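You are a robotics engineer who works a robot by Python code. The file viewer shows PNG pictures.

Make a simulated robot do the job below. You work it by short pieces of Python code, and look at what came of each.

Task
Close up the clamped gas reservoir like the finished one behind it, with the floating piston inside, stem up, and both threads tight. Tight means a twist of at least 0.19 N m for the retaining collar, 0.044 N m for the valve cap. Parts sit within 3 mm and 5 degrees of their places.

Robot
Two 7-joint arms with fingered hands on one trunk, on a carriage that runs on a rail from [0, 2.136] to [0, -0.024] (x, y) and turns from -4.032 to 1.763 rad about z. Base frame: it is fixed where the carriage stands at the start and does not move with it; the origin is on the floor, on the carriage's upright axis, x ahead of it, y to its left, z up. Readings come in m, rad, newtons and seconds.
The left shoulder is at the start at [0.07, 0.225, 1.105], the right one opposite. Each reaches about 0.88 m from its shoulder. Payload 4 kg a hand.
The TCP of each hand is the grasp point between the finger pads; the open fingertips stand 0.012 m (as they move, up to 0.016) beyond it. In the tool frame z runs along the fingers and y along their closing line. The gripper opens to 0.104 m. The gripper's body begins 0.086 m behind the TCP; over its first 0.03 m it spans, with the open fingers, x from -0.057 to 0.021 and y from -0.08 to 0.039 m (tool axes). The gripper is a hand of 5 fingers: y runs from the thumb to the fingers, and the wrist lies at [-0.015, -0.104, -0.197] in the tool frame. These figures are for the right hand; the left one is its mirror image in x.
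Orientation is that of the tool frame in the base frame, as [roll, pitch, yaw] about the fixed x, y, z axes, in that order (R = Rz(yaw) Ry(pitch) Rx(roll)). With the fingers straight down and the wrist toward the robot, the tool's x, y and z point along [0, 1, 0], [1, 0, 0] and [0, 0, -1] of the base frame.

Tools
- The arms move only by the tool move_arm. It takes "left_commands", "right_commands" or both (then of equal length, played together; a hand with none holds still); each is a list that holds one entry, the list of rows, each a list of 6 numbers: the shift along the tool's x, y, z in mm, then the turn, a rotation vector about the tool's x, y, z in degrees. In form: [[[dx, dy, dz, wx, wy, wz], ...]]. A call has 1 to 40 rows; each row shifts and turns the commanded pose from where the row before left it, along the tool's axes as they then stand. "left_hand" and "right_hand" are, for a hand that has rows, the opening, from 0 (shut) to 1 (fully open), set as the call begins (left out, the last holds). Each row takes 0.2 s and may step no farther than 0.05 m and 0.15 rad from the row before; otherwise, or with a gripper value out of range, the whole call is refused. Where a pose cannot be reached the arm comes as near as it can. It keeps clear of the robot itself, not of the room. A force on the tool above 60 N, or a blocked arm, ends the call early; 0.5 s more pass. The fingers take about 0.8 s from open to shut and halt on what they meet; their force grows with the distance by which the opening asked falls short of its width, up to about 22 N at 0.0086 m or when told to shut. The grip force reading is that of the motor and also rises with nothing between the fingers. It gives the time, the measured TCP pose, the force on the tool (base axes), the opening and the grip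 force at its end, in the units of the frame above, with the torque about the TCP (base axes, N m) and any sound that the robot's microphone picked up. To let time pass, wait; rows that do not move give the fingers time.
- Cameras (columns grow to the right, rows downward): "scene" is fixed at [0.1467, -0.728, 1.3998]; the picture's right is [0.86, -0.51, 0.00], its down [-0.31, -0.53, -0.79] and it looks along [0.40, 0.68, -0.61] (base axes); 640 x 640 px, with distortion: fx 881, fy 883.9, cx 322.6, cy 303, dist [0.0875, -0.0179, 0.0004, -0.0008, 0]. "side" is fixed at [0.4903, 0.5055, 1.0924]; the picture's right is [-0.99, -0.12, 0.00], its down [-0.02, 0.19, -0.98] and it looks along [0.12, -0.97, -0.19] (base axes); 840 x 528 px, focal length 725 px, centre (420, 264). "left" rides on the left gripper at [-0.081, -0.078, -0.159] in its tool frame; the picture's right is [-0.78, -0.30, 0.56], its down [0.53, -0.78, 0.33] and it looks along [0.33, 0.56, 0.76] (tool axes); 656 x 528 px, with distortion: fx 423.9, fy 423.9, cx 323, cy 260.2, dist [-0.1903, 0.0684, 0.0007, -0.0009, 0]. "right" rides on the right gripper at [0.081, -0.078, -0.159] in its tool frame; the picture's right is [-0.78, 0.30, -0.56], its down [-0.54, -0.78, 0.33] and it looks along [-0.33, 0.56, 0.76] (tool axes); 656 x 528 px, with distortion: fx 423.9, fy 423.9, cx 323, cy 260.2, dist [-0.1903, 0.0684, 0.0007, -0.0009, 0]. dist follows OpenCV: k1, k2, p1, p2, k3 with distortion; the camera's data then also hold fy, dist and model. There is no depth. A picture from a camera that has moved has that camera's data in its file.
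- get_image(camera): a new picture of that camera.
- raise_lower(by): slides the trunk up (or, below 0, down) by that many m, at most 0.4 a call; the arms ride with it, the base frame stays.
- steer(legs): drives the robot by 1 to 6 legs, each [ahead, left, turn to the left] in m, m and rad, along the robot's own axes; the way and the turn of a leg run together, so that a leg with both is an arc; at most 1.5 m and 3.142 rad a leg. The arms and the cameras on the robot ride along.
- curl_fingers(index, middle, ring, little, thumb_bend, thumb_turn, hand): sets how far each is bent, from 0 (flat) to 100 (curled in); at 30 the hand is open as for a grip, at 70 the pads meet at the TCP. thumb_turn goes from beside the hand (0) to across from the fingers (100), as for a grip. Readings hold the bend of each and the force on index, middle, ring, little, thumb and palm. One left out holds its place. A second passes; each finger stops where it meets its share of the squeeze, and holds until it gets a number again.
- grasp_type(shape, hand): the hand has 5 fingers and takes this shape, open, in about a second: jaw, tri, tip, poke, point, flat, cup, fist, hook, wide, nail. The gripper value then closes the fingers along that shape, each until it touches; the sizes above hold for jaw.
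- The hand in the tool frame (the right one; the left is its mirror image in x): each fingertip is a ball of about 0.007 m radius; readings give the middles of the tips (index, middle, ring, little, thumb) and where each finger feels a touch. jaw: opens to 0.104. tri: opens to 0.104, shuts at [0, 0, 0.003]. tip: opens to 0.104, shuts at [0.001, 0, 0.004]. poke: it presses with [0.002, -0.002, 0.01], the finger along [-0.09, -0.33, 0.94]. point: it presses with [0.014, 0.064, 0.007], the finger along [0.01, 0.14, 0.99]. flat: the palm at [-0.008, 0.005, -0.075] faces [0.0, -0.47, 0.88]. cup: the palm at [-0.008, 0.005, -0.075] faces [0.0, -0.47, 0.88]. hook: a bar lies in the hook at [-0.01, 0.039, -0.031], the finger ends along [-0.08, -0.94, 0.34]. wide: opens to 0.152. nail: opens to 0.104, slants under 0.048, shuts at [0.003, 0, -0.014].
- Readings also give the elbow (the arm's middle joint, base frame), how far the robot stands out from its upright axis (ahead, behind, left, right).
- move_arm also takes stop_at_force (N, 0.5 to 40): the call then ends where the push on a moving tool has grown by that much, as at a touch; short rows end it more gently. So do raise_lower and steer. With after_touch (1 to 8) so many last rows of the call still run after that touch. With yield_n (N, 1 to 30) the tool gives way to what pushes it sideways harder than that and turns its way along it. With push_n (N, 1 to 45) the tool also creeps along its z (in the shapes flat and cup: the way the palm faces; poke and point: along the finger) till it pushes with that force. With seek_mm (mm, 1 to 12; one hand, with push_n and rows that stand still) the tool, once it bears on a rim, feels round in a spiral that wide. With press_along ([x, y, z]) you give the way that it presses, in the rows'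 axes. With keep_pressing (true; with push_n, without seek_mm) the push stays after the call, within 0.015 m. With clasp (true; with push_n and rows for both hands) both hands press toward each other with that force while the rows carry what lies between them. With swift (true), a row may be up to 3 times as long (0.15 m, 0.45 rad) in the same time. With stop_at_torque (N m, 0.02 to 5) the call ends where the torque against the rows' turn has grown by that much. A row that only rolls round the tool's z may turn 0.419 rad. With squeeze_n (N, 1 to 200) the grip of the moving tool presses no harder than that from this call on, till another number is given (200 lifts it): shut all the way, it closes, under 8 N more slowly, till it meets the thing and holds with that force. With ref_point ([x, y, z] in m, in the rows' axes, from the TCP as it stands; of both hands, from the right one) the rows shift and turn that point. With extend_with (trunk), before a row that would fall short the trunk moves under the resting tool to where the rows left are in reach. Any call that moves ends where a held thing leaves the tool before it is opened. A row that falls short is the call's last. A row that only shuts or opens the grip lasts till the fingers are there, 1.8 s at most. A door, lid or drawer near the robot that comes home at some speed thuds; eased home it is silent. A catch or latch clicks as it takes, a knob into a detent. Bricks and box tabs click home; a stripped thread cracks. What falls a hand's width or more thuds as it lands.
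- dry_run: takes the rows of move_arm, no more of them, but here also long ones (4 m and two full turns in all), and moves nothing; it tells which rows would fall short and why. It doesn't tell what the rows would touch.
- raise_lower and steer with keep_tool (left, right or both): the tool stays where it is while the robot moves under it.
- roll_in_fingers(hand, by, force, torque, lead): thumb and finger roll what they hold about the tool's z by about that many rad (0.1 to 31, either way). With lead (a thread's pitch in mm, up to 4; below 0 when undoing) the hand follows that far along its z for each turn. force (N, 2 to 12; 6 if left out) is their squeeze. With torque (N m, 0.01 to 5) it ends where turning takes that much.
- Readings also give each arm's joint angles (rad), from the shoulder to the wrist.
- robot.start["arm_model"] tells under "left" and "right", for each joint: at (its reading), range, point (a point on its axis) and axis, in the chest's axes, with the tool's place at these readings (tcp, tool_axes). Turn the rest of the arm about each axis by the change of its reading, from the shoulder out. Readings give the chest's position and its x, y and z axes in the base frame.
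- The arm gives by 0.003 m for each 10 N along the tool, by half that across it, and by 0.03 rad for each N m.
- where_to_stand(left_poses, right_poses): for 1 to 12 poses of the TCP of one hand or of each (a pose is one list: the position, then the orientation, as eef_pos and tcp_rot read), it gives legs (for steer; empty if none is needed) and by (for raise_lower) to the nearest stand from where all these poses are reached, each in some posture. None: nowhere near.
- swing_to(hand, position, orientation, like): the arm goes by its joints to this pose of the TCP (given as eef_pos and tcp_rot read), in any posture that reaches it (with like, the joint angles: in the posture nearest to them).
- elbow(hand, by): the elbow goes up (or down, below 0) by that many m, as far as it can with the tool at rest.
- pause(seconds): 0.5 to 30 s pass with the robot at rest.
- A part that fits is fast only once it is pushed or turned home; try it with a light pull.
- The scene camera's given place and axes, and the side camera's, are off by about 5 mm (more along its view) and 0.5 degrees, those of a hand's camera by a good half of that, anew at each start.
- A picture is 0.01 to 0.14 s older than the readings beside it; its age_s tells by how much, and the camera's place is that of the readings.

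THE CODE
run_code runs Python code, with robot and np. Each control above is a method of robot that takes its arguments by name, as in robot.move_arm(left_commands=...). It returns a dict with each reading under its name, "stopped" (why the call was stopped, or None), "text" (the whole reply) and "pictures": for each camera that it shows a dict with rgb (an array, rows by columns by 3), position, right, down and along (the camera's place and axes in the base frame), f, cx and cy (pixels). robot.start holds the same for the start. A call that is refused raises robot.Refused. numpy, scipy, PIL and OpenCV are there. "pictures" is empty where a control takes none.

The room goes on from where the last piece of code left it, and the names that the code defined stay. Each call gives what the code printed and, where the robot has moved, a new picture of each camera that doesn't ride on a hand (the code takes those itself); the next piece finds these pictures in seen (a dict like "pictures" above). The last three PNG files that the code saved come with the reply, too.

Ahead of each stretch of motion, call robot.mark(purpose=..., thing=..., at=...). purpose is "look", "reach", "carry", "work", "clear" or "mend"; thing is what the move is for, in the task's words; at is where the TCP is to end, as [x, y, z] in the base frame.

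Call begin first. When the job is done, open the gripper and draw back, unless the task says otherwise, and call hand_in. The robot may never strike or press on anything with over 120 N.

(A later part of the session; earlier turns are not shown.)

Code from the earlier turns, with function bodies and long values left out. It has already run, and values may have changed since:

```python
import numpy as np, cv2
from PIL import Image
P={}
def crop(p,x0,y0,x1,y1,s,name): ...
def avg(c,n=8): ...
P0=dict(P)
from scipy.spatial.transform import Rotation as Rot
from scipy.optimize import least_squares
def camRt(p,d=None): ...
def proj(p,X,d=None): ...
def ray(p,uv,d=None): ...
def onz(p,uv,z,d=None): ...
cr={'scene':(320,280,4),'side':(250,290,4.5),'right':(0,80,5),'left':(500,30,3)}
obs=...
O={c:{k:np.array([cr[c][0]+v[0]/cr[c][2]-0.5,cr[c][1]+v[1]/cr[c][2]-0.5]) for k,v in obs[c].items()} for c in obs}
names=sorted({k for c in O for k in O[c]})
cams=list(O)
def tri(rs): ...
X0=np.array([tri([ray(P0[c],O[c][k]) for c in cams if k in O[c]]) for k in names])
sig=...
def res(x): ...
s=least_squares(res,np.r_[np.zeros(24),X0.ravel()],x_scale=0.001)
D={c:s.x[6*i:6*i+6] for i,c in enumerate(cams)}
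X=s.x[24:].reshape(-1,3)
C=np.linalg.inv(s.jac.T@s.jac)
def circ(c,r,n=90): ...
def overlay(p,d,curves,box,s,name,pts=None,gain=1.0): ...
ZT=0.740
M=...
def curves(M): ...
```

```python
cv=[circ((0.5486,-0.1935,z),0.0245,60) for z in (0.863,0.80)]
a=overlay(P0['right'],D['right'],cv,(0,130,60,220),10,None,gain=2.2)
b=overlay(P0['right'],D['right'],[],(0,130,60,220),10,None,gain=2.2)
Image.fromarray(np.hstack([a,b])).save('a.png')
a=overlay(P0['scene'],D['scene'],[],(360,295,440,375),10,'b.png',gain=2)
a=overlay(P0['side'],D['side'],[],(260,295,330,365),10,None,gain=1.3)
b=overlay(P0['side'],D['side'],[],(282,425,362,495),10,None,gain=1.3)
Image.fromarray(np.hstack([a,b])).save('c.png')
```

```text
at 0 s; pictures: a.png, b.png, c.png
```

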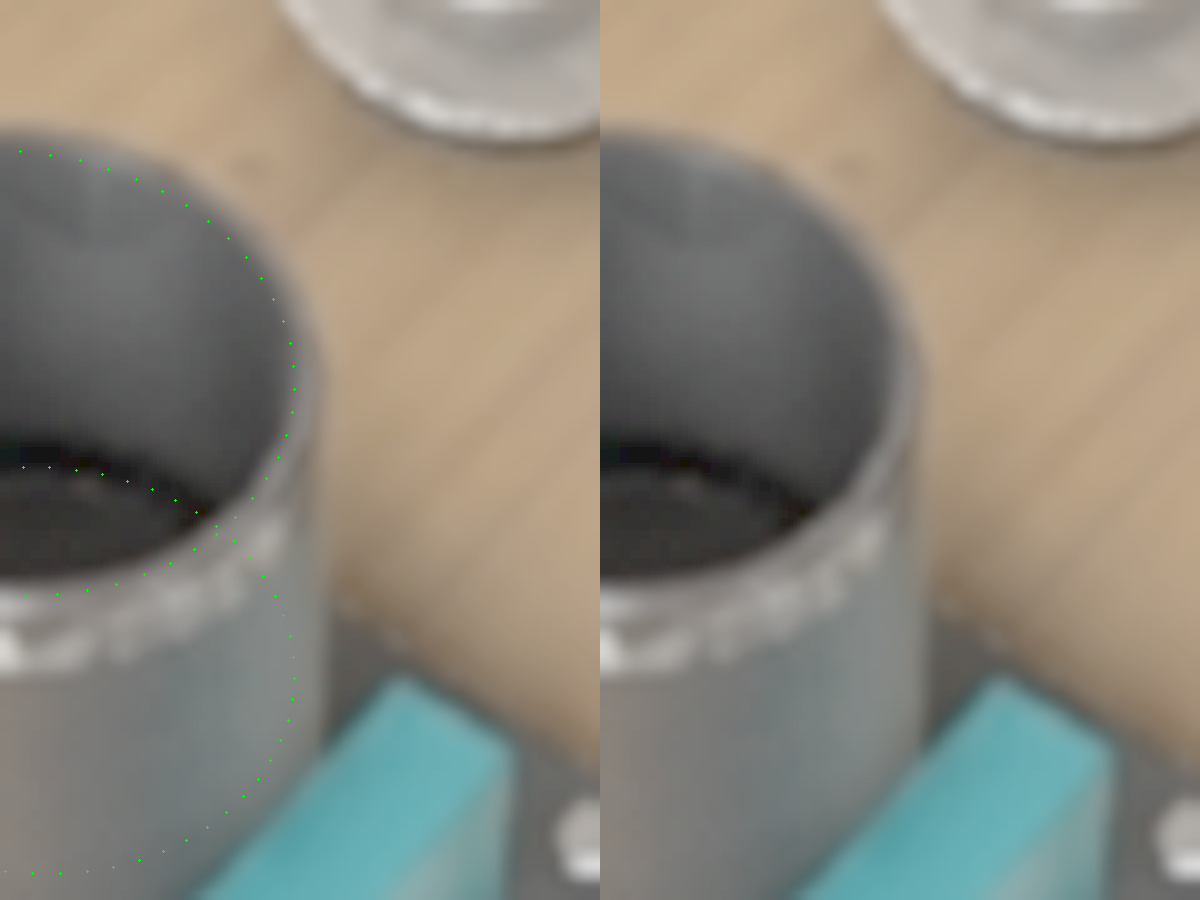

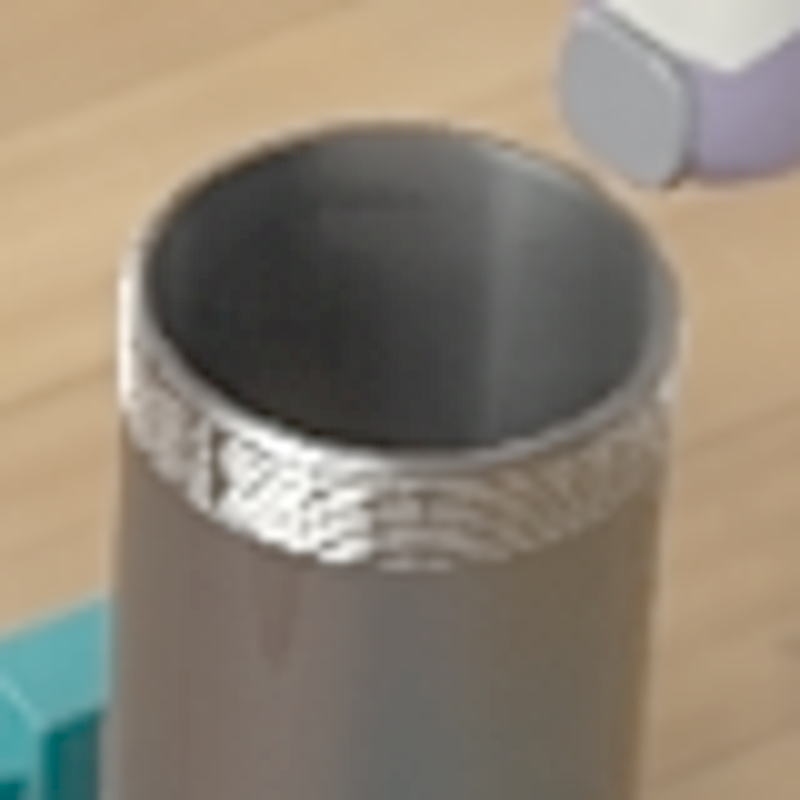

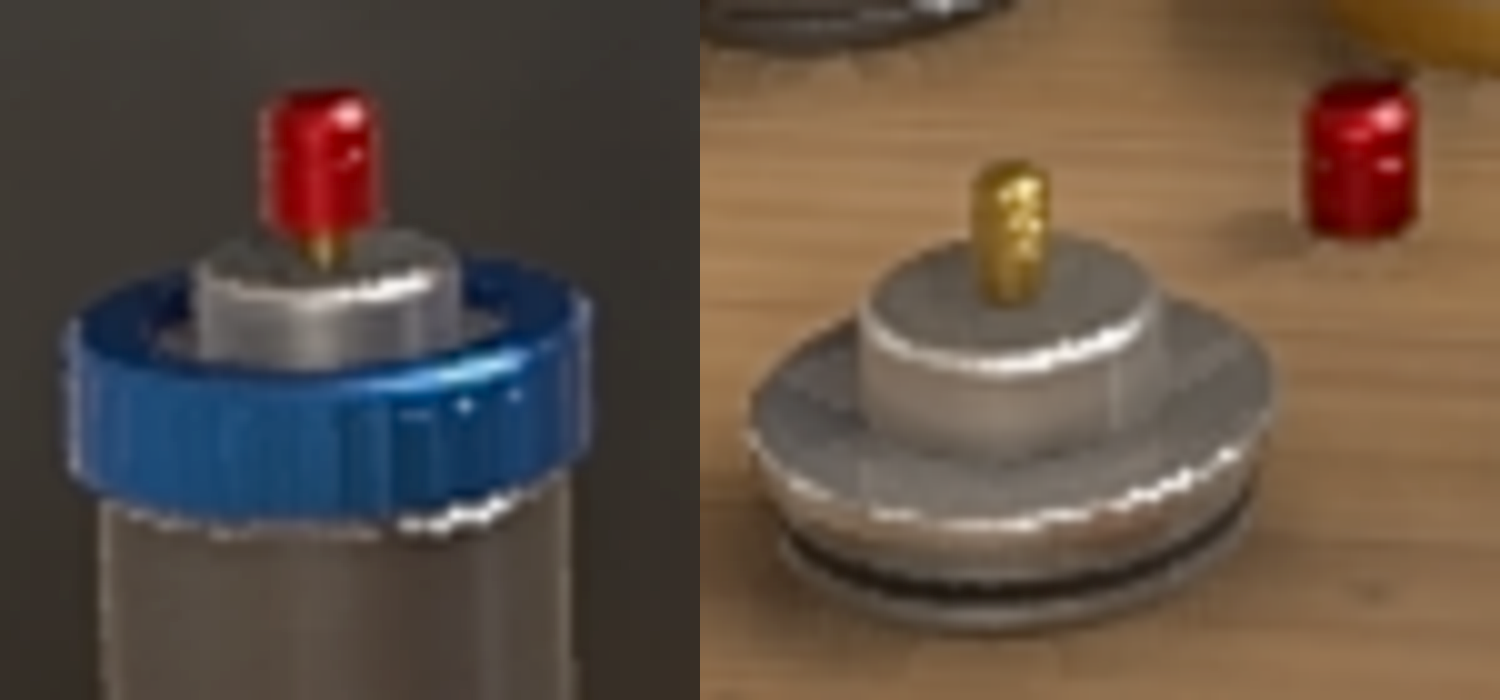

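```python
from scipy.ndimage import map_coordinates, gaussian_filter
from scipy.spatial import ConvexHull
def cylpts(c,r,z0,z1,ch=0.0008,n=72):
    t=np.linspace(0,2*np.pi,n,endpoint=False); L=[]
    for rr,z in [(r-ch,z0),(r,z0+ch),(r,z1-ch),(r-ch,z1)]:
        L.append(np.c_[c[0]+rr*np.cos(t),c[1]+rr*np.sin(t),np.full(n,z)])
    return np.vstack(L)
def hullsamples(p,d,pts,step=1.5):
    uv=proj(p,pts,d); h=ConvexHull(uv).vertices; out=[]; acc=0
    for a,b in zip(h,np.roll(h,-1)):
        e=uv[b]-uv[a]; l=np.linalg.norm(e); n=np.array([e[1],-e[0]])/l
        while acc<l:
            t=acc/l; out.append((a,b,t,*(uv[a]+t*e),*n)); acc+=step
        acc-=l
    return np.array(out),uv[h]
def findedge(img,S,w=2.0,thr=6):
    s=np.arange(-w-0.5,w+0.51,0.25)
    xs=S[:,3,None]+S[:,5,None]*s; ys=S[:,4,None]+S[:,6,None]*s
    v=np.stack([map_coordinates(img[...,k],[ys,xs],order=3,mode='nearest') for k in range(3)],-1)
    g=np.linalg.norm(v[:,4:]-v[:,:-4],axis=-1); sc=s[2:-2]
    i=g.argmax(1); ok=(i>0)&(i<len(sc)-1)&(g.max(1)>thr); i=np.clip(i,1,len(sc)-2); r=np.arange(len(S))
    a,b,c=g[r,i-1],g[r,i],g[r,i+1]; off=sc[i]+0.25*0.5*(a-c)/np.minimum(a-2*b+c,-1e-6)
    H,W=img.shape[:2]; ok&=(S[:,3]>3)&(S[:,3]<W-4)&(S[:,4]>3)&(S[:,4]<H-4)
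    return off,ok,g.max(1)
par=dict(zt=0.741,tx=0.5486,ty=-0.1935,tr=0.0265,tz=0.863,px=0.657,py=-0.2907,pr=0.0238,ph=0.0215,psr=0.006,psh=0.0415,
 ex=0.6799,ey=-0.1554,er=0.0265,eh0=0.010,eh1=0.0135,ebr=0.015,ebh=0.025,esh=0.038,vx=0.6616,vy=-0.2303,vr=0.0063,vh=0.0145,
 cx=0.4912,cy=-0.2974,cr=0.0295,chh=0.015,fx=0.7386,fy=-0.288,fc1=0.857,fv=0.8845,fr=0.026)
def comps(q):
    z=q['zt']
    return {'tube':cylpts((q['tx'],q['ty']),q['tr'],0.79,q['tz'],0.0004),
    'pis':cylpts((q['px'],q['py']),q['pr'],z,z+q['ph']),'pst':cylpts((q['px'],q['py']),q['psr'],z+q['ph'],z+q['psh']),
    'efl':cylpts((q['ex'],q['ey']),q['er'],z+q['eh0'],z+q['eh1'],0.0005),'ebo':cylpts((q['ex'],q['ey']),q['ebr'],z+q['eh1'],z+q['ebh']),
    'est':cylpts((q['ex'],q['ey']),0.0038,z+q['ebh'],z+q['esh'],0.0005),
    'vc':cylpts((q['vx'],q['vy']),q['vr'],z,z+q['vh']),'col':cylpts((q['cx'],q['cy']),q['cr'],z,z+q['chh']),
    'ftu':cylpts((q['fx'],q['fy']),q['fr'],z,q['fc1']-q['chh']),'fco':cylpts((q['fx'],q['fy']),q['cr'],q['fc1']-q['chh'],q['fc1']),
    'fvc':cylpts((q['fx'],q['fy']),q['vr'],q['fv']-q['vh'],q['fv'])}
keys=list(par)
def collect(p,d,q,w,use=None,mask=None):
    Cs=comps(q); img=gaussian_filter(p['rgb'].astype(float),(0.5,0.5,0)); out={}
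    R,c=camRt(p,d)
    HS={}
    for k,v in Cs.items():
        Y=(v-c)@R.T
        if Y[:,2].min()<0.05 or np.abs(Y[:,:2]/Y[:,2:]).max()>1.3: continue
        HS[k]=hullsamples(p,d,v)
    occ={'pis':['pst'],'efl':['ebo','est'],'ebo':['est'],'ftu':['fco'],'fco':['fvc'],'col':['tube']}
    for k in HS:
        if use and k not in use: continue
        S=HS[k][0]; off,ok,g=findedge(img,S,w)
        for o in occ.get(k,[]):
            if o in HS: ok&=np.array([cv2.pointPolygonTest(HS[o][1].astype(np.float32),(float(u),float(v)),True)<-2 for u,v in S[:,3:5]])
        if k=='tube': ok&=~((S[:,0]<144)&(S[:,1]<144)); ok&=(Cs[k][S[:,0].astype(int),2]*(1-S[:,2])+Cs[k][S[:,1].astype(int),2]*S[:,2])>0.805
        if k in('efl',): ok&=~((S[:,0]<144)&(S[:,1]<144))
        if mask is not None: ok&=mask(k,S)
        S=S[ok].copy(); S[:,3:5]+=S[:,5:7]*off[ok,None]
        if len(S): out[k]=S
    return out
def eres(p,d,Cs,E):
    r=[]
    for k,S in E.items():
        uv=proj(p,Cs[k],d); m=uv[S[:,0].astype(int)]*(1-S[:,2:3])+uv[S[:,1].astype(int)]*S[:,2:3]
        r.append(((m-S[:,3:5])*S[:,5:7]).sum(1))
    return np.concatenate(r) if r else np.zeros(0)
def rob(r,s=0.4): return np.sign(r)*np.sqrt(np.log1p((r/s)**2))
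masks={'side':lambda k,S: ~((k=='col')&(S[:,3]<488))}
p0=np.array([par[k] for k in keys])
for it,w in enumerate([2.5,2,1.5,1.5]):
    E={c:collect(P0[c],D[c],par,w,mask=masks.get(c)) for c in cams}
    def res(x):
        q=dict(zip(keys,x[24:])); Cs=comps(q); r=[]
        for i,c in enumerate(cams):
            d=x[6*i:6*i+6]; r.append(0.5*rob(eres(P0[c],d,Cs,E[c]))); r.append(d/sig[c])
        r.append((x[24:]-p0)/0.005); return np.concatenate(r)
    s=least_squares(res,np.r_[np.concatenate([D[c] for c in cams]),[par[k] for k in keys]],x_scale=0.001,max_nfev=30)
    D={c:s.x[6*i:6*i+6] for i,c in enumerate(cams)}; par=dict(zip(keys,s.x[24:]))
print({k:round(v*1000,1) for k,v in par.items()}); print(D)
for c in cams: print(c,np.median(np.abs(eres(P0[c],D[c],comps(par),E[c]))))
def show(p,d,Cs,box,s,name,gain=1.0):
    x0,y0,x1,y1=box; im=overlay(p,d,[],box,s,None,gain=gain)
    for k,v in Cs.items():
        S,_=hullsamples(p,d,v,step=7/s)
        for q in (S[:,3:5]-[x0,y0]+0.5)*s-0.5: cv2.circle(im,(int(round(q[0])),int(round(q[1]))),1,(0,255,0),-1)
    if name: Image.fromarray(im).save(name)
    return im
show(P0['scene'],D['scene'],comps(par),(350,280,640,540),4.5,'a.png')
show(P0['side'],D['side'],comps(par),(250,290,550,510),4.5,'b.png');
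```

```text
{'zt': np.float64(738.7), 'tx': np.float64(547.9), 'ty': np.float64(-194.0), 'tr': np.float64(26.6), 'tz': np.float64(863.0), 'px': np.float64(656.3), 'py': np.float64(-291.9), 'pr': np.float64(23.5), 'ph': np.float64(23.2), 'psr': np.float64(6.0), 'psh': np.float64(42.6), 'ex': np.float64(680.2), 'ey': np.float64(-155.2), 'er': np.float64(26.9), 'eh0': np.float64(10.0), 'eh1': np.float64(14.0), 'ebr': np.float64(14.9), 'ebh': np.float64(25.4), 'esh': np.float64(36.6), 'vx': np.float64(661.4), 'vy': np.float64(-230.5), 'vr': np.float64(6.3), 'vh': np.float64(14.0), 'cx': np.float64(491.4), 'cy': np.float64(-297.0), 'cr': np.float64(29.8), 'chh': np.float64(16.1), 'fx': np.float64(738.7), 'fy': np.float64(-288.8), 'fc1': np.float64(857.3), 'fv': np.float64(882.8), 'fr': np.float64(26.7)}
{'scene': array([ 0.0015, -0.0045, -0.0015,  0.0026, -0.0002, -0.0047]), 'side': array([ 0.0006, -0.0009, -0.0007,  0.0023,  0.0045,  0.0044]), 'right': array([0.0002, 0.0008, 0.0007, 0.0016, 0.0001, 0.0002]), 'left': array([ 0.0001,  0.001 ,  0.0006, -0.0002,  0.0029, -0.0032])}
scene 0.18163796444273245
side 0.2085399005991867
right 0.1645672029886947
left 0.21860339265372325
at 0 s; pictures: a.png, b.png
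```

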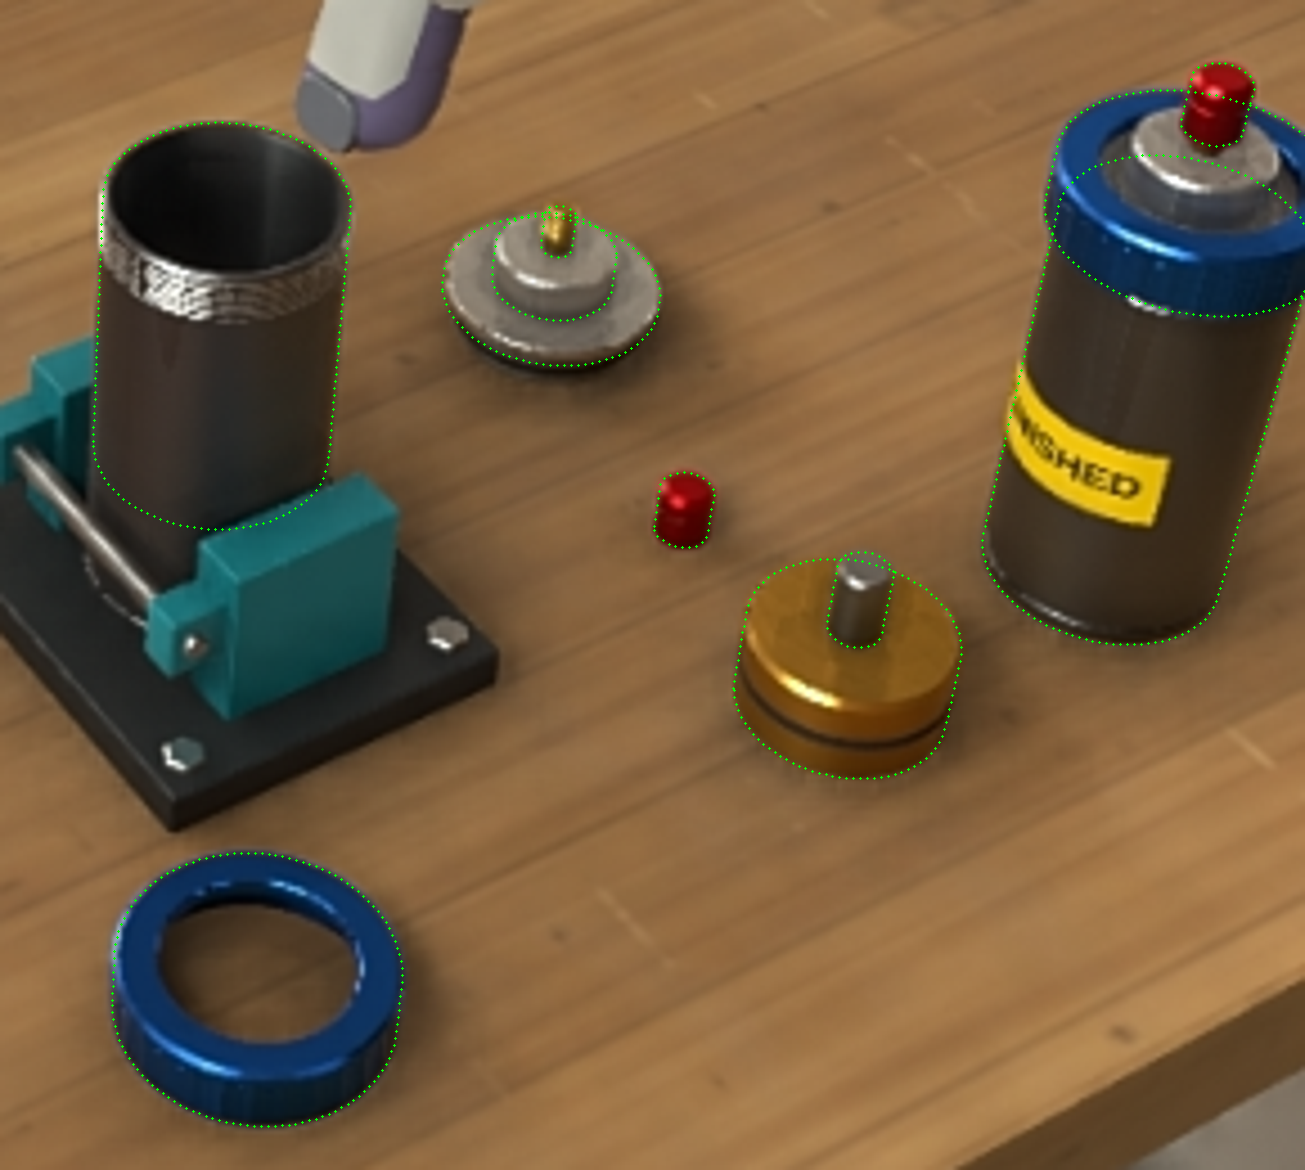

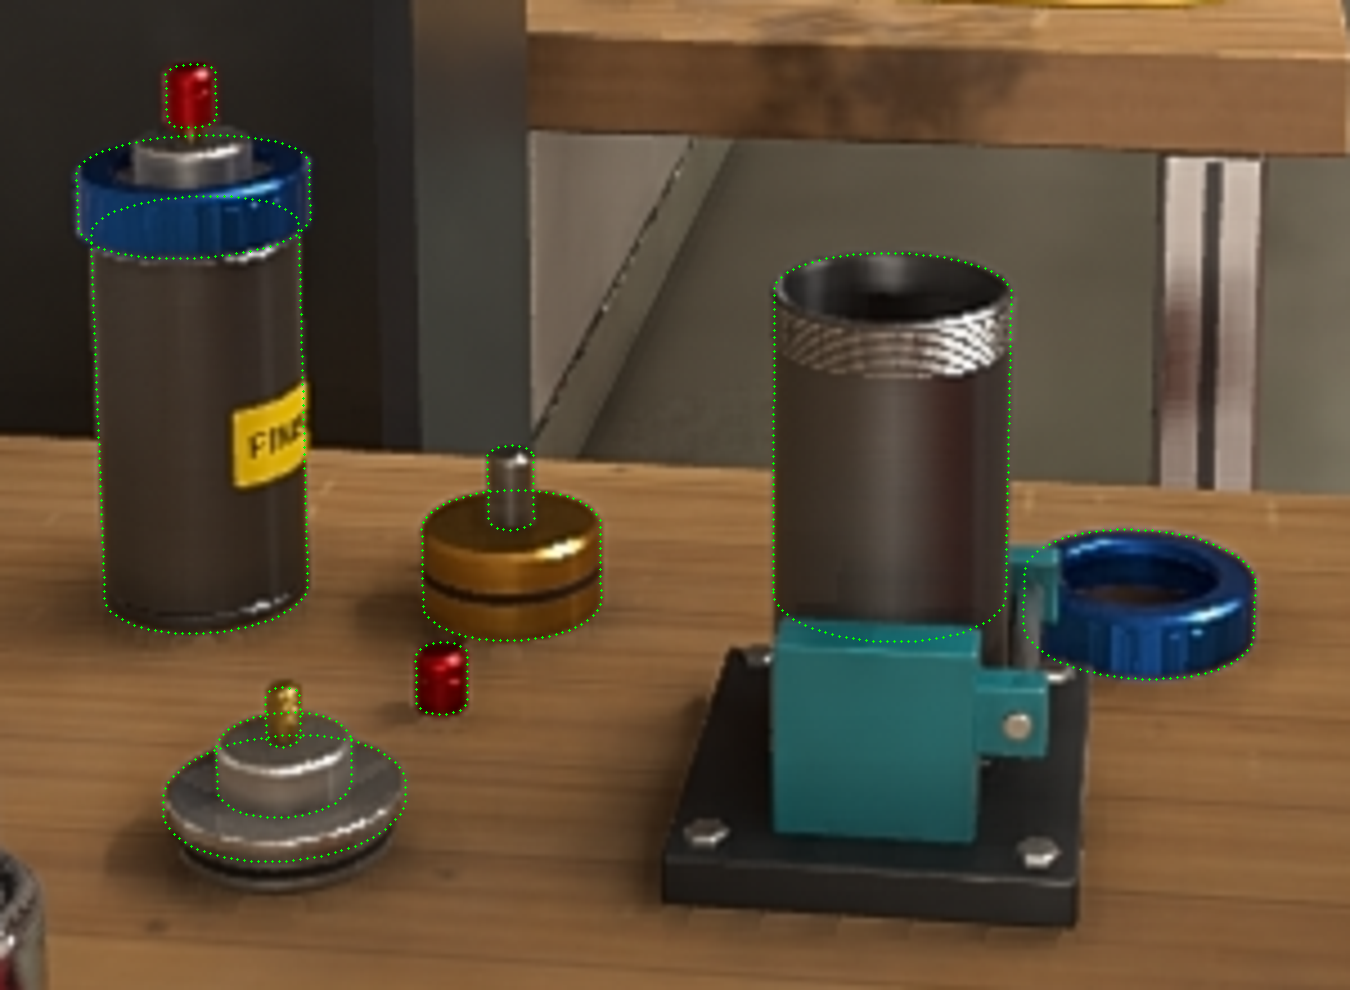

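```python
AM=robot.start['arm_model']
def fk(h,q,chest=np.array([0,0,1.1058])):
    m=AM[h]; R=np.eye(3); t=np.zeros(3); pts=[]
    for i in range(7):
        a=np.array(m['axis'][i]); a=a/np.linalg.norm(a); p=np.array(m['point'][i])
        pts.append(R@p+t+chest)
        Ri=Rot.from_rotvec(a*(q[i]-m['at'][i])).as_matrix(); t=t+R@(p-Ri@p); R=R@Ri
    return R@np.array(m['tcp'])+t+chest, R@np.array(m['tool_axes']).T, np.array(pts)
def Rdown(a):
    a=np.radians(a); return np.array([[-np.sin(a),np.cos(a),0],[np.cos(a),np.sin(a),0],[0,0,-1]]).T
def ik(h,pos,R,q0,w=0.003,chest=np.array([0,0,1.1058])):
    lo,hi=np.array(AM[h]['range']).T
    def f(q):
        p,Rq,_=fk(h,q,chest); return np.r_[p-pos,0.3*Rot.from_matrix(R.T@Rq).as_rotvec(),w*(q-q0)]
    s=least_squares(f,np.clip(q0,lo+0.021,hi-0.021),bounds=(lo+0.02,hi-0.02)); return s.x,np.linalg.norm(s.fun[:6])
st=robot.start
def cur(h,r=None):
    r=r or st; return np.array(r[h+'_eef_pos']),Rot.from_euler('xyz',r[h+'_tcp_rot']).as_matrix()
def torows(p0,R0,poses):
    rows=[]
    for p,R in poses:
        rows.append([*(R0.T@(np.array(p)-p0)*1000),*np.degrees(Rot.from_matrix(R0.T@R).as_rotvec())]); p0,R0=np.array(p),R
    return [[[float(v) for v in r] for r in rows]]
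q=np.array(st['right_joint angles'])
for pos,a in [((0.656,-0.292,0.9),-40),((0.656,-0.292,0.776),-40),((0.548,-0.194,0.9),-40),((0.548,-0.194,0.9),0),((0.548,-0.194,0.87),45),((0.548,-0.194,0.87),90),((0.548,-0.194,0.87),120)]:
    q,e=ik('right',np.array(pos),Rdown(a),q); print(pos,a,q.round(2),round(e,4),fk('right',q)[2][3].round(2))
q=np.array(st['right_joint angles']); q[4]+=np.pi; q[5]*=-1; q[6]+=np.pi
print(fk('right',q)[:2])
for pos,a in [((0.656,-0.292,0.9),-40),((0.656,-0.292,0.776),-40),((0.548,-0.194,0.9),-40),((0.548,-0.194,0.9),0),((0.548,-0.194,0.87),45),((0.548,-0.194,0.87),90),((0.548,-0.194,0.87),120)]:
    q,e=ik('right',np.array(pos),Rdown(a),q); print(pos,a,q.round(2),round(e,4),fk('right',q)[2][3].round(2))
p0_,R0_=cur('right')
for poses in [[((0.64,-0.30,0.92),Rdown(-40)),((0.656,-0.292,0.776),Rdown(-40)),((0.656,-0.292,0.92),Rdown(-40)),((0.548,-0.194,0.92),Rdown(-40)),((0.548,-0.194,0.87),Rdown(-40))],
  [((0.548,-0.194,0.87),Rdown(0)),((0.548,-0.194,0.87),Rdown(45)),((0.548,-0.194,0.87),Rdown(90)),((0.548,-0.194,0.87),Rdown(120))]]:
    r=robot.dry_run(right_commands=torows(p0_,R0_,poses)); print(r)
```

```text
(0.656, -0.292, 0.9) -40 [-1.06  2.55  0.75  1.56 -1.83  1.09 -1.42] 0.0002 [ 0.33 -0.4   1.23]
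(0.656, -0.292, 0.776) -40 [-1.13  2.55  0.54  1.65 -2.03  0.83 -1.15] 0.0464 [ 0.34 -0.41  1.21]
(0.548, -0.194, 0.9) -40 [-1.09  2.55  0.95  1.97 -1.93  1.4  -1.06] 0.0001 [ 0.33 -0.4   1.23]
(0.548, -0.194, 0.9) 0 [-1.04  2.33  0.89  2.06 -2.07  0.96 -1.7 ] 0.0 [ 0.29 -0.46  1.22]
(0.548, -0.194, 0.87) 45 [-1.13  2.22  0.88  1.9  -1.53  0.54 -2.98] 0.0047 [ 0.27 -0.49  1.19]
(0.548, -0.194, 0.87) 90 [-0.9   2.55  0.26  1.67 -2.84 -0.72 -2.06] 0.0515 [ 0.31 -0.41  1.27]
(0.548, -0.194, 0.87) 120 [-0.95  2.55  0.23  1.59 -2.84 -0.99 -2.48] 0.1108 [ 0.31 -0.41  1.26]
(array([ 0.446 , -0.4385,  1.1236]), array([[ 0.0015,  1.    ,  0.0006],
       [ 1.    , -0.0015, -0.0007],
       [-0.0007,  0.0006, -1.    ]]))
(0.656, -0.292, 0.9) -40 [-1.06  2.55  0.75  1.56  1.31 -1.09  1.72] 0.0002 [ 0.33 -0.4   1.23]
(0.656, -0.292, 0.776) -40 [-1.13  2.55  0.54  1.65  1.12 -0.84  1.99] 0.0463 [ 0.34 -0.41  1.21]
(0.548, -0.194, 0.9) -40 [-1.09  2.55  0.95  1.97  1.21 -1.4   2.09] 0.0001 [ 0.33 -0.4   1.23]
(0.548, -0.194, 0.9) 0 [-1.04  2.33  0.89  2.06  1.07 -0.96  1.44] 0.0 [ 0.29 -0.46  1.22]
(0.548, -0.194, 0.87) 45 [-1.13  2.22  0.88  1.89  1.66 -0.53  0.1 ] 0.0002 [ 0.27 -0.49  1.19]
(0.548, -0.194, 0.87) 90 [-1.13  2.4   0.77  1.55  2.66 -0.86 -1.4 ] 0.0002 [ 0.31 -0.44  1.2 ]
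(0.548, -0.194, 0.87) 120 [-1.13  2.55  0.7   1.39  2.8  -1.17 -1.9 ] 0.0139 [ 0.34 -0.41  1.21]
{'stopped': None, 'text': 'right hand would fall short: row 2, 3 (row 2: joint 1, 2 at its end (1 is at the shoulder); short by 0.061 m and 0.0 rad; another posture of the arm reaches the last pose; with extend_with the robot looks for a place from which the rows are in reach)\nright fingertips at the last pose, as now bent (base frame): [[0.597, -0.227, 0.866], [0.587, -0.241, 0.865], [0.576, -0.254, 0.869], [0.565, -0.264, 0.888], [0.503, -0.156, 0.867]]', 'right hand would fall short': 'row 2, 3 (row 2: joint 1, 2 at its end (1 is at the shoulder); short by 0.061 m and 0.0 rad; another posture of the arm reaches the last pose; with extend_with the robot looks for a place from which the rows are in reach)', 'right fingertips at the last pose, as now bent (base frame)': [[0.597, -0.227, 0.866], [0.587, -0.241, 0.865], [0.576, -0.254, 0.869], [0.565, -0.264, 0.888], [0.503, -0.156, 0.867]], 'pictures': {}}
{'stopped': None, 'text': 'right hand would fall short: row 3, 4 (row 3: joint 1, 7 at its end (1 is at the shoulder); short by 0.001 m and 0.803 rad; another posture of the arm reaches the last pose; with extend_with the robot looks for a place from which the rows are in reach)\nright fingertips at the last pose, as now bent (base frame): [[0.514, -0.147, 0.867], [0.528, -0.138, 0.865], [0.543, -0.129, 0.869], [0.557, -0.123, 0.888], [0.578, -0.245, 0.867]]', 'right hand would fall short': 'row 3, 4 (row 3: joint 1, 7 at its end (1 is at the shoulder); short by 0.001 m and 0.803 rad; another posture of the arm reaches the last pose; with extend_with the robot looks for a place from which the rows are in reach)', 'right fingertips at the last pose, as now bent (base frame)':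 [[0.514, -0.147, 0.867], [0.528, -0.138, 0.865], [0.543, -0.129, 0.869], [0.557, -0.123, 0.888], [0.578, -0.245, 0.867]], 'pictures': {}}
at 0 s; pictures: scene, side
```

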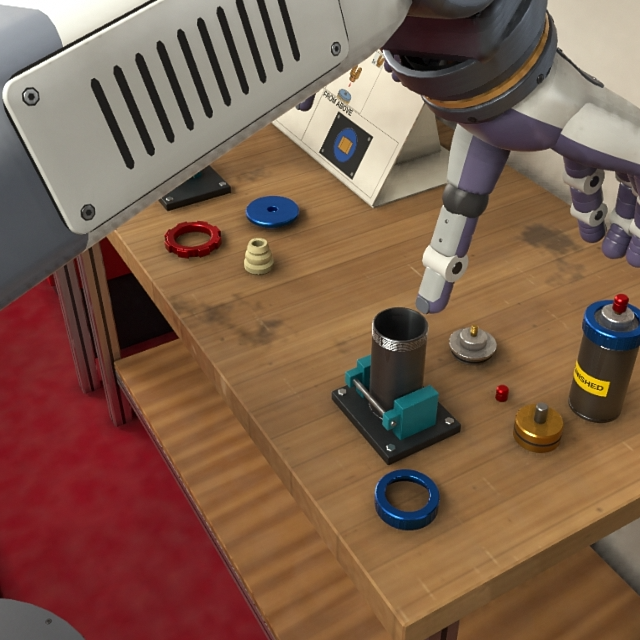

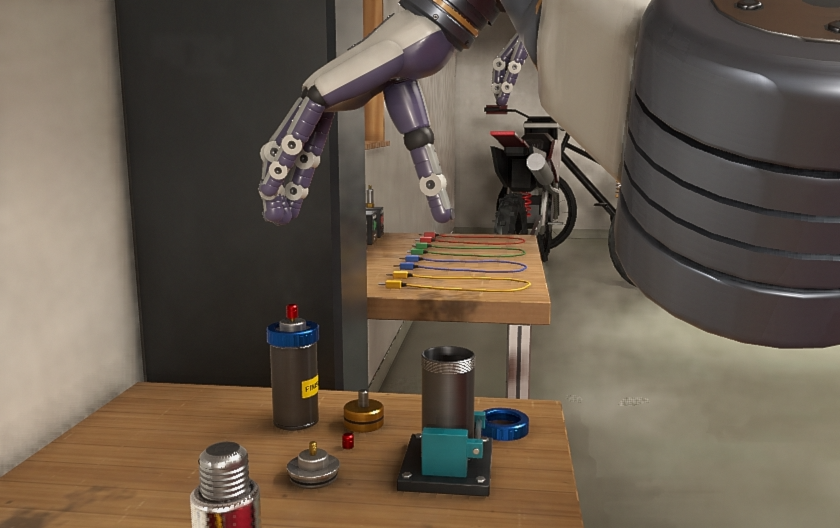

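```python
for uv in [(146,329),(196,356),(258,330)]: print('floor',onz(P0['right'],uv,0,D['right']))
for uv in [(101,400),(276,107),(135,0)]: print('table',onz(P0['right'],uv,0.74,D['right']))
for uv in [(335,200),(365,200)]:
    c,v=ray(P0['side'],uv,D['side']); print([ (c+v*(y-c[1])/v[1]).round(3) for y in (-0.42,-0.5,-0.6)])
rng=np.random.default_rng(0)
def sols(h,pos,R,j2s=(0.2,0.5,0.8,1.1,1.4)):
    lo,hi=np.array(AM[h]['range']).T; out=[]
    for j2 in j2s:
        found=[]
        for k in range(14):
            q0=rng.uniform(lo+.1,hi-.1); q0[1]=j2
            def f(q):
                p,Rq,_=fk(h,q); return np.r_[p-pos,0.3*Rot.from_matrix(R.T@Rq).as_rotvec(),0.3*(q[1]-j2)]
            s=least_squares(f,q0,bounds=(lo,hi),max_nfev=60)
            if s.cost<1e-8 and not any(np.abs(s.x-g).max()<0.05 for g in found): found.append(s.x)
        out+=found
    return out
for pos,a in [((0.656,-0.292,0.776),-35),((0.548,-0.194,0.87),0)]:
    print(pos,a)
    for q in sols('right',np.array(pos),Rdown(a)): print(q.round(2),fk('right',q)[2][3].round(2))
```

```text
floor [ 0.7244 -0.4694  0.    ]
floor [ 0.7263 -0.6418  0.    ]
floor [ 0.9055 -0.7937  0.    ]
table [ 0.4182 -0.3994  0.74  ]
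table [ 0.9912 -0.3974  0.74  ]
table [ 0.9945 -0.0855  0.74  ]
[array([ 0.717, -0.42 ,  0.992]), array([ 0.737, -0.5  ,  0.983]), array([ 0.761, -0.6  ,  0.972])]
[array([ 0.677, -0.42 ,  0.993]), array([ 0.693, -0.5  ,  0.984]), array([ 0.714, -0.6  ,  0.973])]
(0.656, -0.292, 0.776) -35
[ 0.59  0.2  -0.17  1.5  -0.14 -1.57  0.67] [ 0.27 -0.29  0.84]
[ 0.72  0.5  -0.58  1.5   0.21 -1.56  1.02] [ 0.28 -0.38  0.89]
[ 1.89  0.5  -2.56  1.5   1.14 -0.83  1.91] [ 0.36 -0.38  1.19]
[ 1.89  0.5  -2.56  1.5  -2.    0.83 -1.23] [ 0.36 -0.38  1.19]
(0.548, -0.194, 0.87) 0
[ 0.51  0.2  -0.19  2.06  0.18 -1.88  0.27] [ 0.25 -0.29  0.82]
[ 0.61  0.5  -0.44  2.06  0.44 -1.78  0.6 ] [ 0.26 -0.38  0.87]
[ 0.61  0.5  -0.44  2.05 -2.7   1.78 -2.54] [ 0.26 -0.38  0.87]
[ 2.04  0.8  -2.28  2.06 -2.17  0.94 -1.64] [ 0.3  -0.46  1.21]
[ 0.9   0.8  -0.86  2.06  0.7  -1.56  0.93] [ 0.27 -0.46  0.96]
[ 0.9   0.8  -0.87  2.05 -2.45  1.56 -2.21] [ 0.27 -0.46  0.96]
at 0 s; pictures: none, as the robot has not moved
```

```python
qs=np.array(st['right_joint angles'])
for pos,a,q0 in [((0.63,-0.29,0.93),-35,[0.75,0.55,-0.55,1.7,0.2,-1.7,0.95]),((0.56,-0.32,0.98),-20,[0.75,0.55,-0.55,1.7,0.2,-1.7,0.95])]:
    qg,e=ik('right',np.array(pos),Rdown(a),np.array(q0)); print(qg.round(2),e)
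    for t in np.linspace(0,1,11):
        p,R,pts=fk('right',qs+(qg-qs)*t); print(round(t,1),'tcp',p.round(3),'z',R[:,2].round(2),'wrist',pts[5].round(2),'elb',pts[3].round(2),'cam',(p+R@[0.081,-0.078,-0.159]).round(2))
q=np.array([0.75,0.6,-0.6,1.7,0.3,-1.6,1.0])
for pos,a in [((0.656,-0.292,0.776),-35),((0.548,-0.194,0.93),-35),((0.548,-0.194,0.93),0),((0.68,-0.155,0.76),0),((0.491,-0.297,0.75),0),((0.491,-0.297,0.75),60)]+[((0.548,-0.194,0.87),a) for a in (90,60,30,0,-30,-60,-90)]+[((0.661,-0.23,0.75),-20),((0.661,-0.23,0.75),20)]:
    q,e=ik('right',np.array(pos),Rdown(a),q); print(pos,a,q.round(2),round(e,4),fk('right',q)[2][3].round(2))
```

```text
[ 0.92  0.51 -0.49  1.7   0.3  -1.93  0.92] 1.2027726594379446e-05
0.0 tcp [ 0.446 -0.439  1.124] z [ 0. -0. -1.] wrist [ 0.34 -0.45  1.32] elb [ 0.04 -0.53  1.26] cam [ 0.37 -0.36  1.28]
0.1 tcp [ 0.501 -0.381  1.16 ] z [ 0.25  0.57 -0.78] wrist [ 0.35 -0.48  1.29] elb [ 0.05 -0.55  1.21] cam [ 0.4  -0.39  1.32]
0.2 tcp [ 0.54  -0.361  1.23 ] z [ 0.42  0.88 -0.21] wrist [ 0.36 -0.49  1.26] elb [ 0.06 -0.56  1.16] cam [ 0.41 -0.45  1.34]
0.3 tcp [ 0.564 -0.392  1.296] z [0.46 0.77 0.44] wrist [ 0.38 -0.5   1.23] elb [ 0.09 -0.56  1.12] cam [ 0.43 -0.53  1.32]
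0.4 tcp [ 0.583 -0.458  1.323] z [0.43 0.28 0.86] wrist [ 0.4  -0.49  1.19] elb [ 0.11 -0.56  1.07] cam [ 0.45 -0.58  1.24]
0.5 tcp [ 0.604 -0.527  1.295] z [ 0.4  -0.35  0.85] wrist [ 0.43 -0.47  1.17] elb [ 0.15 -0.55  1.04] cam [ 0.48 -0.57  1.15]
0.6 tcp [ 0.63  -0.565  1.22 ] z [ 0.39 -0.81  0.45] wrist [ 0.46 -0.45  1.14] elb [ 0.18 -0.53  1.  ] cam [ 0.52 -0.5   1.08]
0.7 tcp [ 0.654 -0.551  1.123] z [ 0.38 -0.92 -0.13] wrist [ 0.48 -0.41  1.13] elb [ 0.22 -0.5   0.97] cam [ 0.55 -0.41  1.04]
0.8 tcp [ 0.667 -0.489  1.032] z [ 0.31 -0.71 -0.63] wrist [ 0.51 -0.36  1.12] elb [ 0.25 -0.47  0.95] cam [ 0.57 -0.32  1.05]
0.9 tcp [ 0.66  -0.394  0.965] z [ 0.18 -0.34 -0.92] wrist [ 0.52 -0.3   1.12] elb [ 0.29 -0.43  0.94] cam [ 0.59 -0.24  1.07]
1.0 tcp [ 0.63 -0.29  0.93] z [ 0. -0. -1.] wrist [ 0.54 -0.24  1.13] elb [ 0.32 -0.38  0.94] cam [ 0.61 -0.18  1.09]
[ 0.86  0.7  -0.33  1.96  0.59 -1.98  0.74] 2.510421929901997e-05
0.0 tcp [ 0.446 -0.439  1.124] z [ 0. -0. -1.] wrist [ 0.34 -0.45  1.32] elb [ 0.04 -0.53  1.26] cam [ 0.37 -0.36  1.28]
0.1 tcp [ 0.494 -0.366  1.163] z [ 0.24  0.57 -0.79] wrist [ 0.35 -0.47  1.3 ] elb [ 0.04 -0.55  1.22] cam [ 0.39 -0.38  1.33]
0.2 tcp [ 0.524 -0.333  1.24 ] z [ 0.37  0.9  -0.23] wrist [ 0.35 -0.47  1.27] elb [ 0.06 -0.56  1.18] cam [ 0.4  -0.43  1.36]
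0.3 tcp [ 0.539 -0.355  1.317] z [0.4  0.81 0.42] wrist [ 0.36 -0.47  1.25] elb [ 0.08 -0.56  1.14] cam [ 0.41 -0.5   1.34]
0.4 tcp [ 0.55  -0.419  1.357] z [0.38 0.34 0.86] wrist [ 0.38 -0.47  1.22] elb [ 0.1  -0.56  1.1 ] cam [ 0.43 -0.55  1.28]
0.5 tcp [ 0.566 -0.491  1.34 ] z [ 0.39 -0.28  0.88] wrist [ 0.39 -0.45  1.2 ] elb [ 0.13 -0.56  1.06] cam [ 0.45 -0.54  1.19]
0.6 tcp [ 0.587 -0.537  1.273] z [ 0.43 -0.75  0.5 ] wrist [ 0.41 -0.43  1.19] elb [ 0.15 -0.55  1.03] cam [ 0.47 -0.49  1.12]
0.7 tcp [ 0.607 -0.535  1.18 ] z [ 0.45 -0.89 -0.08] wrist [ 0.42 -0.41  1.18] elb [ 0.19 -0.53  1.  ] cam [ 0.49 -0.41  1.09]
0.8 tcp [ 0.613 -0.486  1.088] z [ 0.4 -0.7 -0.6] wrist [ 0.44 -0.37  1.17] elb [ 0.22 -0.5   0.98] cam [ 0.5  -0.33  1.1 ]
0.9 tcp [ 0.598 -0.406  1.019] z [ 0.24 -0.34 -0.91] wrist [ 0.45 -0.34  1.17] elb [ 0.25 -0.47  0.96] cam [ 0.51 -0.27  1.12]
1.0 tcp [ 0.56 -0.32  0.98] z [ 0. -0. -1.] wrist [ 0.46 -0.3   1.18] elb [ 0.28 -0.44  0.95] cam [ 0.51 -0.22  1.14]
(0.656, -0.292, 0.776) -35 [ 0.74  0.53 -0.64  1.5   0.24 -1.55  1.05] 0.0 [ 0.28 -0.39  0.9 ]
(0.548, -0.194, 0.93) -35 [ 1.25  0.69 -1.12  1.99  0.75 -1.99  1.58] 0.0001 [ 0.33 -0.43  1.03]
(0.548, -0.194, 0.93) 0 [ 1.21  0.87 -1.06  2.06  0.9  -1.56  1.03] 0.0 [ 0.29 -0.47  1.03]
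(0.68, -0.155, 0.76) 0 [ 1.07  0.54 -1.23  1.41  0.65 -1.13  0.9 ] 0.0 [ 0.34 -0.38  0.97]
(0.491, -0.297, 0.75) 0 [ 0.84  1.23 -1.27  2.1   0.59 -0.99  1.11] 0.0001 [ 0.17 -0.54  1.02]
(0.491, -0.297, 0.75) 60 [ 0.7   1.19 -0.97  1.78  1.64 -0.87 -0.7 ] 0.0002 [ 0.17 -0.53  1.01]
(0.548, -0.194, 0.87) 90 [ 1.11  0.82 -1.    1.55  1.78 -1.4  -0.95] 0.0001 [ 0.29 -0.46  1.01]
(0.548, -0.194, 0.87) 60 [ 1.04  0.93 -0.97  1.78  1.5  -1.17 -0.34] 0.0001 [ 0.26 -0.49  1.01]
(0.548, -0.194, 0.87) 30 [ 0.97  0.94 -0.94  1.97  1.07 -1.21  0.38] 0.0001 [ 0.25 -0.49  0.99]
(0.548, -0.194, 0.87) 0 [ 0.96  0.83 -0.94  2.05  0.72 -1.52  0.97] 0.0 [ 0.27 -0.47  0.98]
(0.548, -0.194, 0.87) -30 [ 0.98  0.66 -0.97  2.01  0.53 -1.91  1.42] 0.0 [ 0.31 -0.42  0.96]
(0.548, -0.194, 0.87) -60 [ 1.42  0.62 -1.5   1.85  0.92 -1.99  2.15] 0.0001 [ 0.36 -0.41  1.06]
(0.548, -0.194, 0.87) -90 [ 1.63  0.49 -1.76  1.62  1.33 -1.99  2.66] 0.0001 [ 0.38 -0.37  1.12]
(0.661, -0.23, 0.75) -20 [ 1.56  0.63 -2.04  1.49  0.86 -0.98  1.6 ] 0.0001 [ 0.36 -0.41  1.09]
(0.661, -0.23, 0.75) 20 [ 1.58  0.74 -2.07  1.43  1.24 -0.49  0.63] 0.0002 [ 0.33 -0.44  1.1 ]
at 0 s; pictures: none, as the robot has not moved
```

```python
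for pos,a,q0 in [((0.635,-0.29,0.92),-30,[1.0,0.62,-0.8,1.7,-2.6,1.7,-2.0])]:
    qg,e=ik('right',np.array(pos),Rdown(a),np.array(q0)); print(qg.round(2),e)
    for t in np.linspace(0,1,11):
        p,R,pts=fk('right',qs+(qg-qs)*t); print(round(t,1),'tcp',p.round(3),'z',R[:,2].round(2),'wrist',pts[5].round(2),'elb',pts[3].round(2),'cam',(p+R@[0.081,-0.078,-0.159]).round(2))
for pos,a in [((0.656,-0.292,0.776),-35),((0.548,-0.194,0.93),-35),((0.548,-0.194,0.93),0),((0.68,-0.155,0.76),0),((0.491,-0.297,0.75),0),((0.491,-0.297,0.75),30)]+[((0.548,-0.194,0.87),a) for a in (50,40,30,0,-30,-60,-90)]+[((0.661,-0.23,0.75),-20),((0.661,-0.23,0.75),20)]:
    q,e=ik('right',np.array(pos),Rdown(a),qg); print(pos,a,q.round(2),round(e,4),fk('right',q)[2][3].round(2))
pl,Rl=cur('left')
print(robot.dry_run(left_commands=torows(pl,Rl,[((0.58,0.10,1.06),Rdown(-15))]))['text'])
```

```text
[ 1.05  0.7  -0.78  1.69 -2.57  1.76 -2.08] 4.5748607963708544e-06
0.0 tcp [ 0.446 -0.439  1.124] z [ 0. -0. -1.] wrist [ 0.34 -0.45  1.32] elb [ 0.04 -0.53  1.26] cam [ 0.37 -0.36  1.28]
0.1 tcp [ 0.45  -0.467  1.093] z [-0.01  0.04 -1.  ] wrist [ 0.35 -0.48  1.29] elb [ 0.04 -0.55  1.22] cam [ 0.38 -0.39  1.26]
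0.2 tcp [ 0.459 -0.485  1.059] z [-0.03  0.08 -1.  ] wrist [ 0.36 -0.5   1.26] elb [ 0.06 -0.56  1.17] cam [ 0.4  -0.4   1.23]
0.3 tcp [ 0.472 -0.492  1.023] z [-0.05  0.12 -0.99] wrist [ 0.38 -0.5   1.22] elb [ 0.08 -0.56  1.13] cam [ 0.42 -0.41  1.19]
0.4 tcp [ 0.49  -0.488  0.988] z [-0.07  0.14 -0.99] wrist [ 0.4  -0.5   1.19] elb [ 0.1  -0.56  1.1 ] cam [ 0.45 -0.41  1.16]
0.5 tcp [ 0.511 -0.474  0.958] z [-0.08  0.15 -0.99] wrist [ 0.43 -0.48  1.16] elb [ 0.13 -0.56  1.06] cam [ 0.48 -0.4   1.13]
0.6 tcp [ 0.536 -0.451  0.933] z [-0.09  0.15 -0.98] wrist [ 0.45 -0.45  1.14] elb [ 0.17 -0.54  1.03] cam [ 0.51 -0.37  1.11]
0.7 tcp [ 0.562 -0.419  0.916] z [-0.1   0.13 -0.99] wrist [ 0.48 -0.41  1.12] elb [ 0.2  -0.52  1.01] cam [ 0.54 -0.33  1.09]
0.8 tcp [ 0.588 -0.381  0.908] z [-0.08  0.1  -0.99] wrist [ 0.5  -0.37  1.12] elb [ 0.24 -0.5   1.  ] cam [ 0.57 -0.29  1.08]
0.9 tcp [ 0.613 -0.338  0.909] z [-0.05  0.05 -1.  ] wrist [ 0.52 -0.31  1.11] elb [ 0.28 -0.47  0.99] cam [ 0.59 -0.24  1.07]
1.0 tcp [ 0.635 -0.29   0.92 ] z [ 0. -0. -1.] wrist [ 0.54 -0.25  1.12] elb [ 0.31 -0.43  0.98] cam [ 0.61 -0.18  1.08]
(0.656, -0.292, 0.776) -35 [ 0.87  0.64 -0.87  1.5  -2.75  1.5  -1.94] 0.0 [ 0.29 -0.41  0.93]
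(0.548, -0.194, 0.93) -35 [ 1.25  0.69 -1.12  1.99 -2.39  1.99 -1.56] 0.0001 [ 0.33 -0.43  1.03]
(0.548, -0.194, 0.93) 0 [ 0.98  0.75 -0.77  2.06 -2.36  1.71 -2.25] 0.0 [ 0.29 -0.45  0.98]
(0.68, -0.155, 0.76) 0 [ 0.92  0.47 -0.96  1.4  -2.62  1.22 -2.38] 0.0 [ 0.32 -0.37  0.93]
(0.491, -0.297, 0.75) 0 [ 0.56  1.18 -0.93  2.1  -2.56  1.06 -2.15] 0.0001 [ 0.16 -0.53  0.99]
(0.491, -0.297, 0.75) 30 [ 0.59  1.24 -0.93  1.97 -2.07  0.76 -2.94] 0.0001 [ 0.15 -0.54  1.01]
(0.548, -0.194, 0.87) 50 [ 2.    0.92 -2.25  1.93 -1.58  0.54 -2.98] 0.0222 [ 0.27 -0.49  1.18]
(0.548, -0.194, 0.87) 40 [ 1.04  0.97 -1.01  1.92 -1.91  1.13 -2.98] 0.0002 [ 0.25 -0.49  1.01]
(0.548, -0.194, 0.87) 30 [ 0.83  0.86 -0.74  1.97 -2.13  1.32 -2.83] 0.0001 [ 0.25 -0.47  0.96]
(0.548, -0.194, 0.87) 0 [ 0.87  0.78 -0.83  2.05 -2.46  1.58 -2.23] 0.0 [ 0.27 -0.45  0.95]
(0.548, -0.194, 0.87) -30 [ 0.9   0.62 -0.87  2.01 -2.68  1.95 -1.8 ] 0.0 [ 0.3  -0.41  0.94]
(0.548, -0.194, 0.87) -60 [ 1.42  0.62 -1.5   1.85 -2.22  1.99 -0.99] 0.0001 [ 0.36 -0.41  1.06]
(0.548, -0.194, 0.87) -90 [ 1.63  0.49 -1.76  1.62 -1.82  1.99 -0.48] 0.0001 [ 0.38 -0.37  1.12]
(0.661, -0.23, 0.75) -20 [ 0.85  0.57 -0.93  1.49 -2.73  1.35 -2.08] 0.0 [ 0.3  -0.4   0.92]
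(0.661, -0.23, 0.75) 20 [ 0.83  0.67 -0.85  1.43 -2.28  1.03 -2.94] 0.0001 [ 0.28 -0.42  0.93]
every row is in reach
left fingertips at the last pose, as now bent (base frame): [[0.636, 0.078, 1.058], [0.641, 0.095, 1.057], [0.646, 0.111, 1.061], [0.647, 0.126, 1.08], [0.524, 0.114, 1.058]]
at 0 s; pictures: scene, side
```

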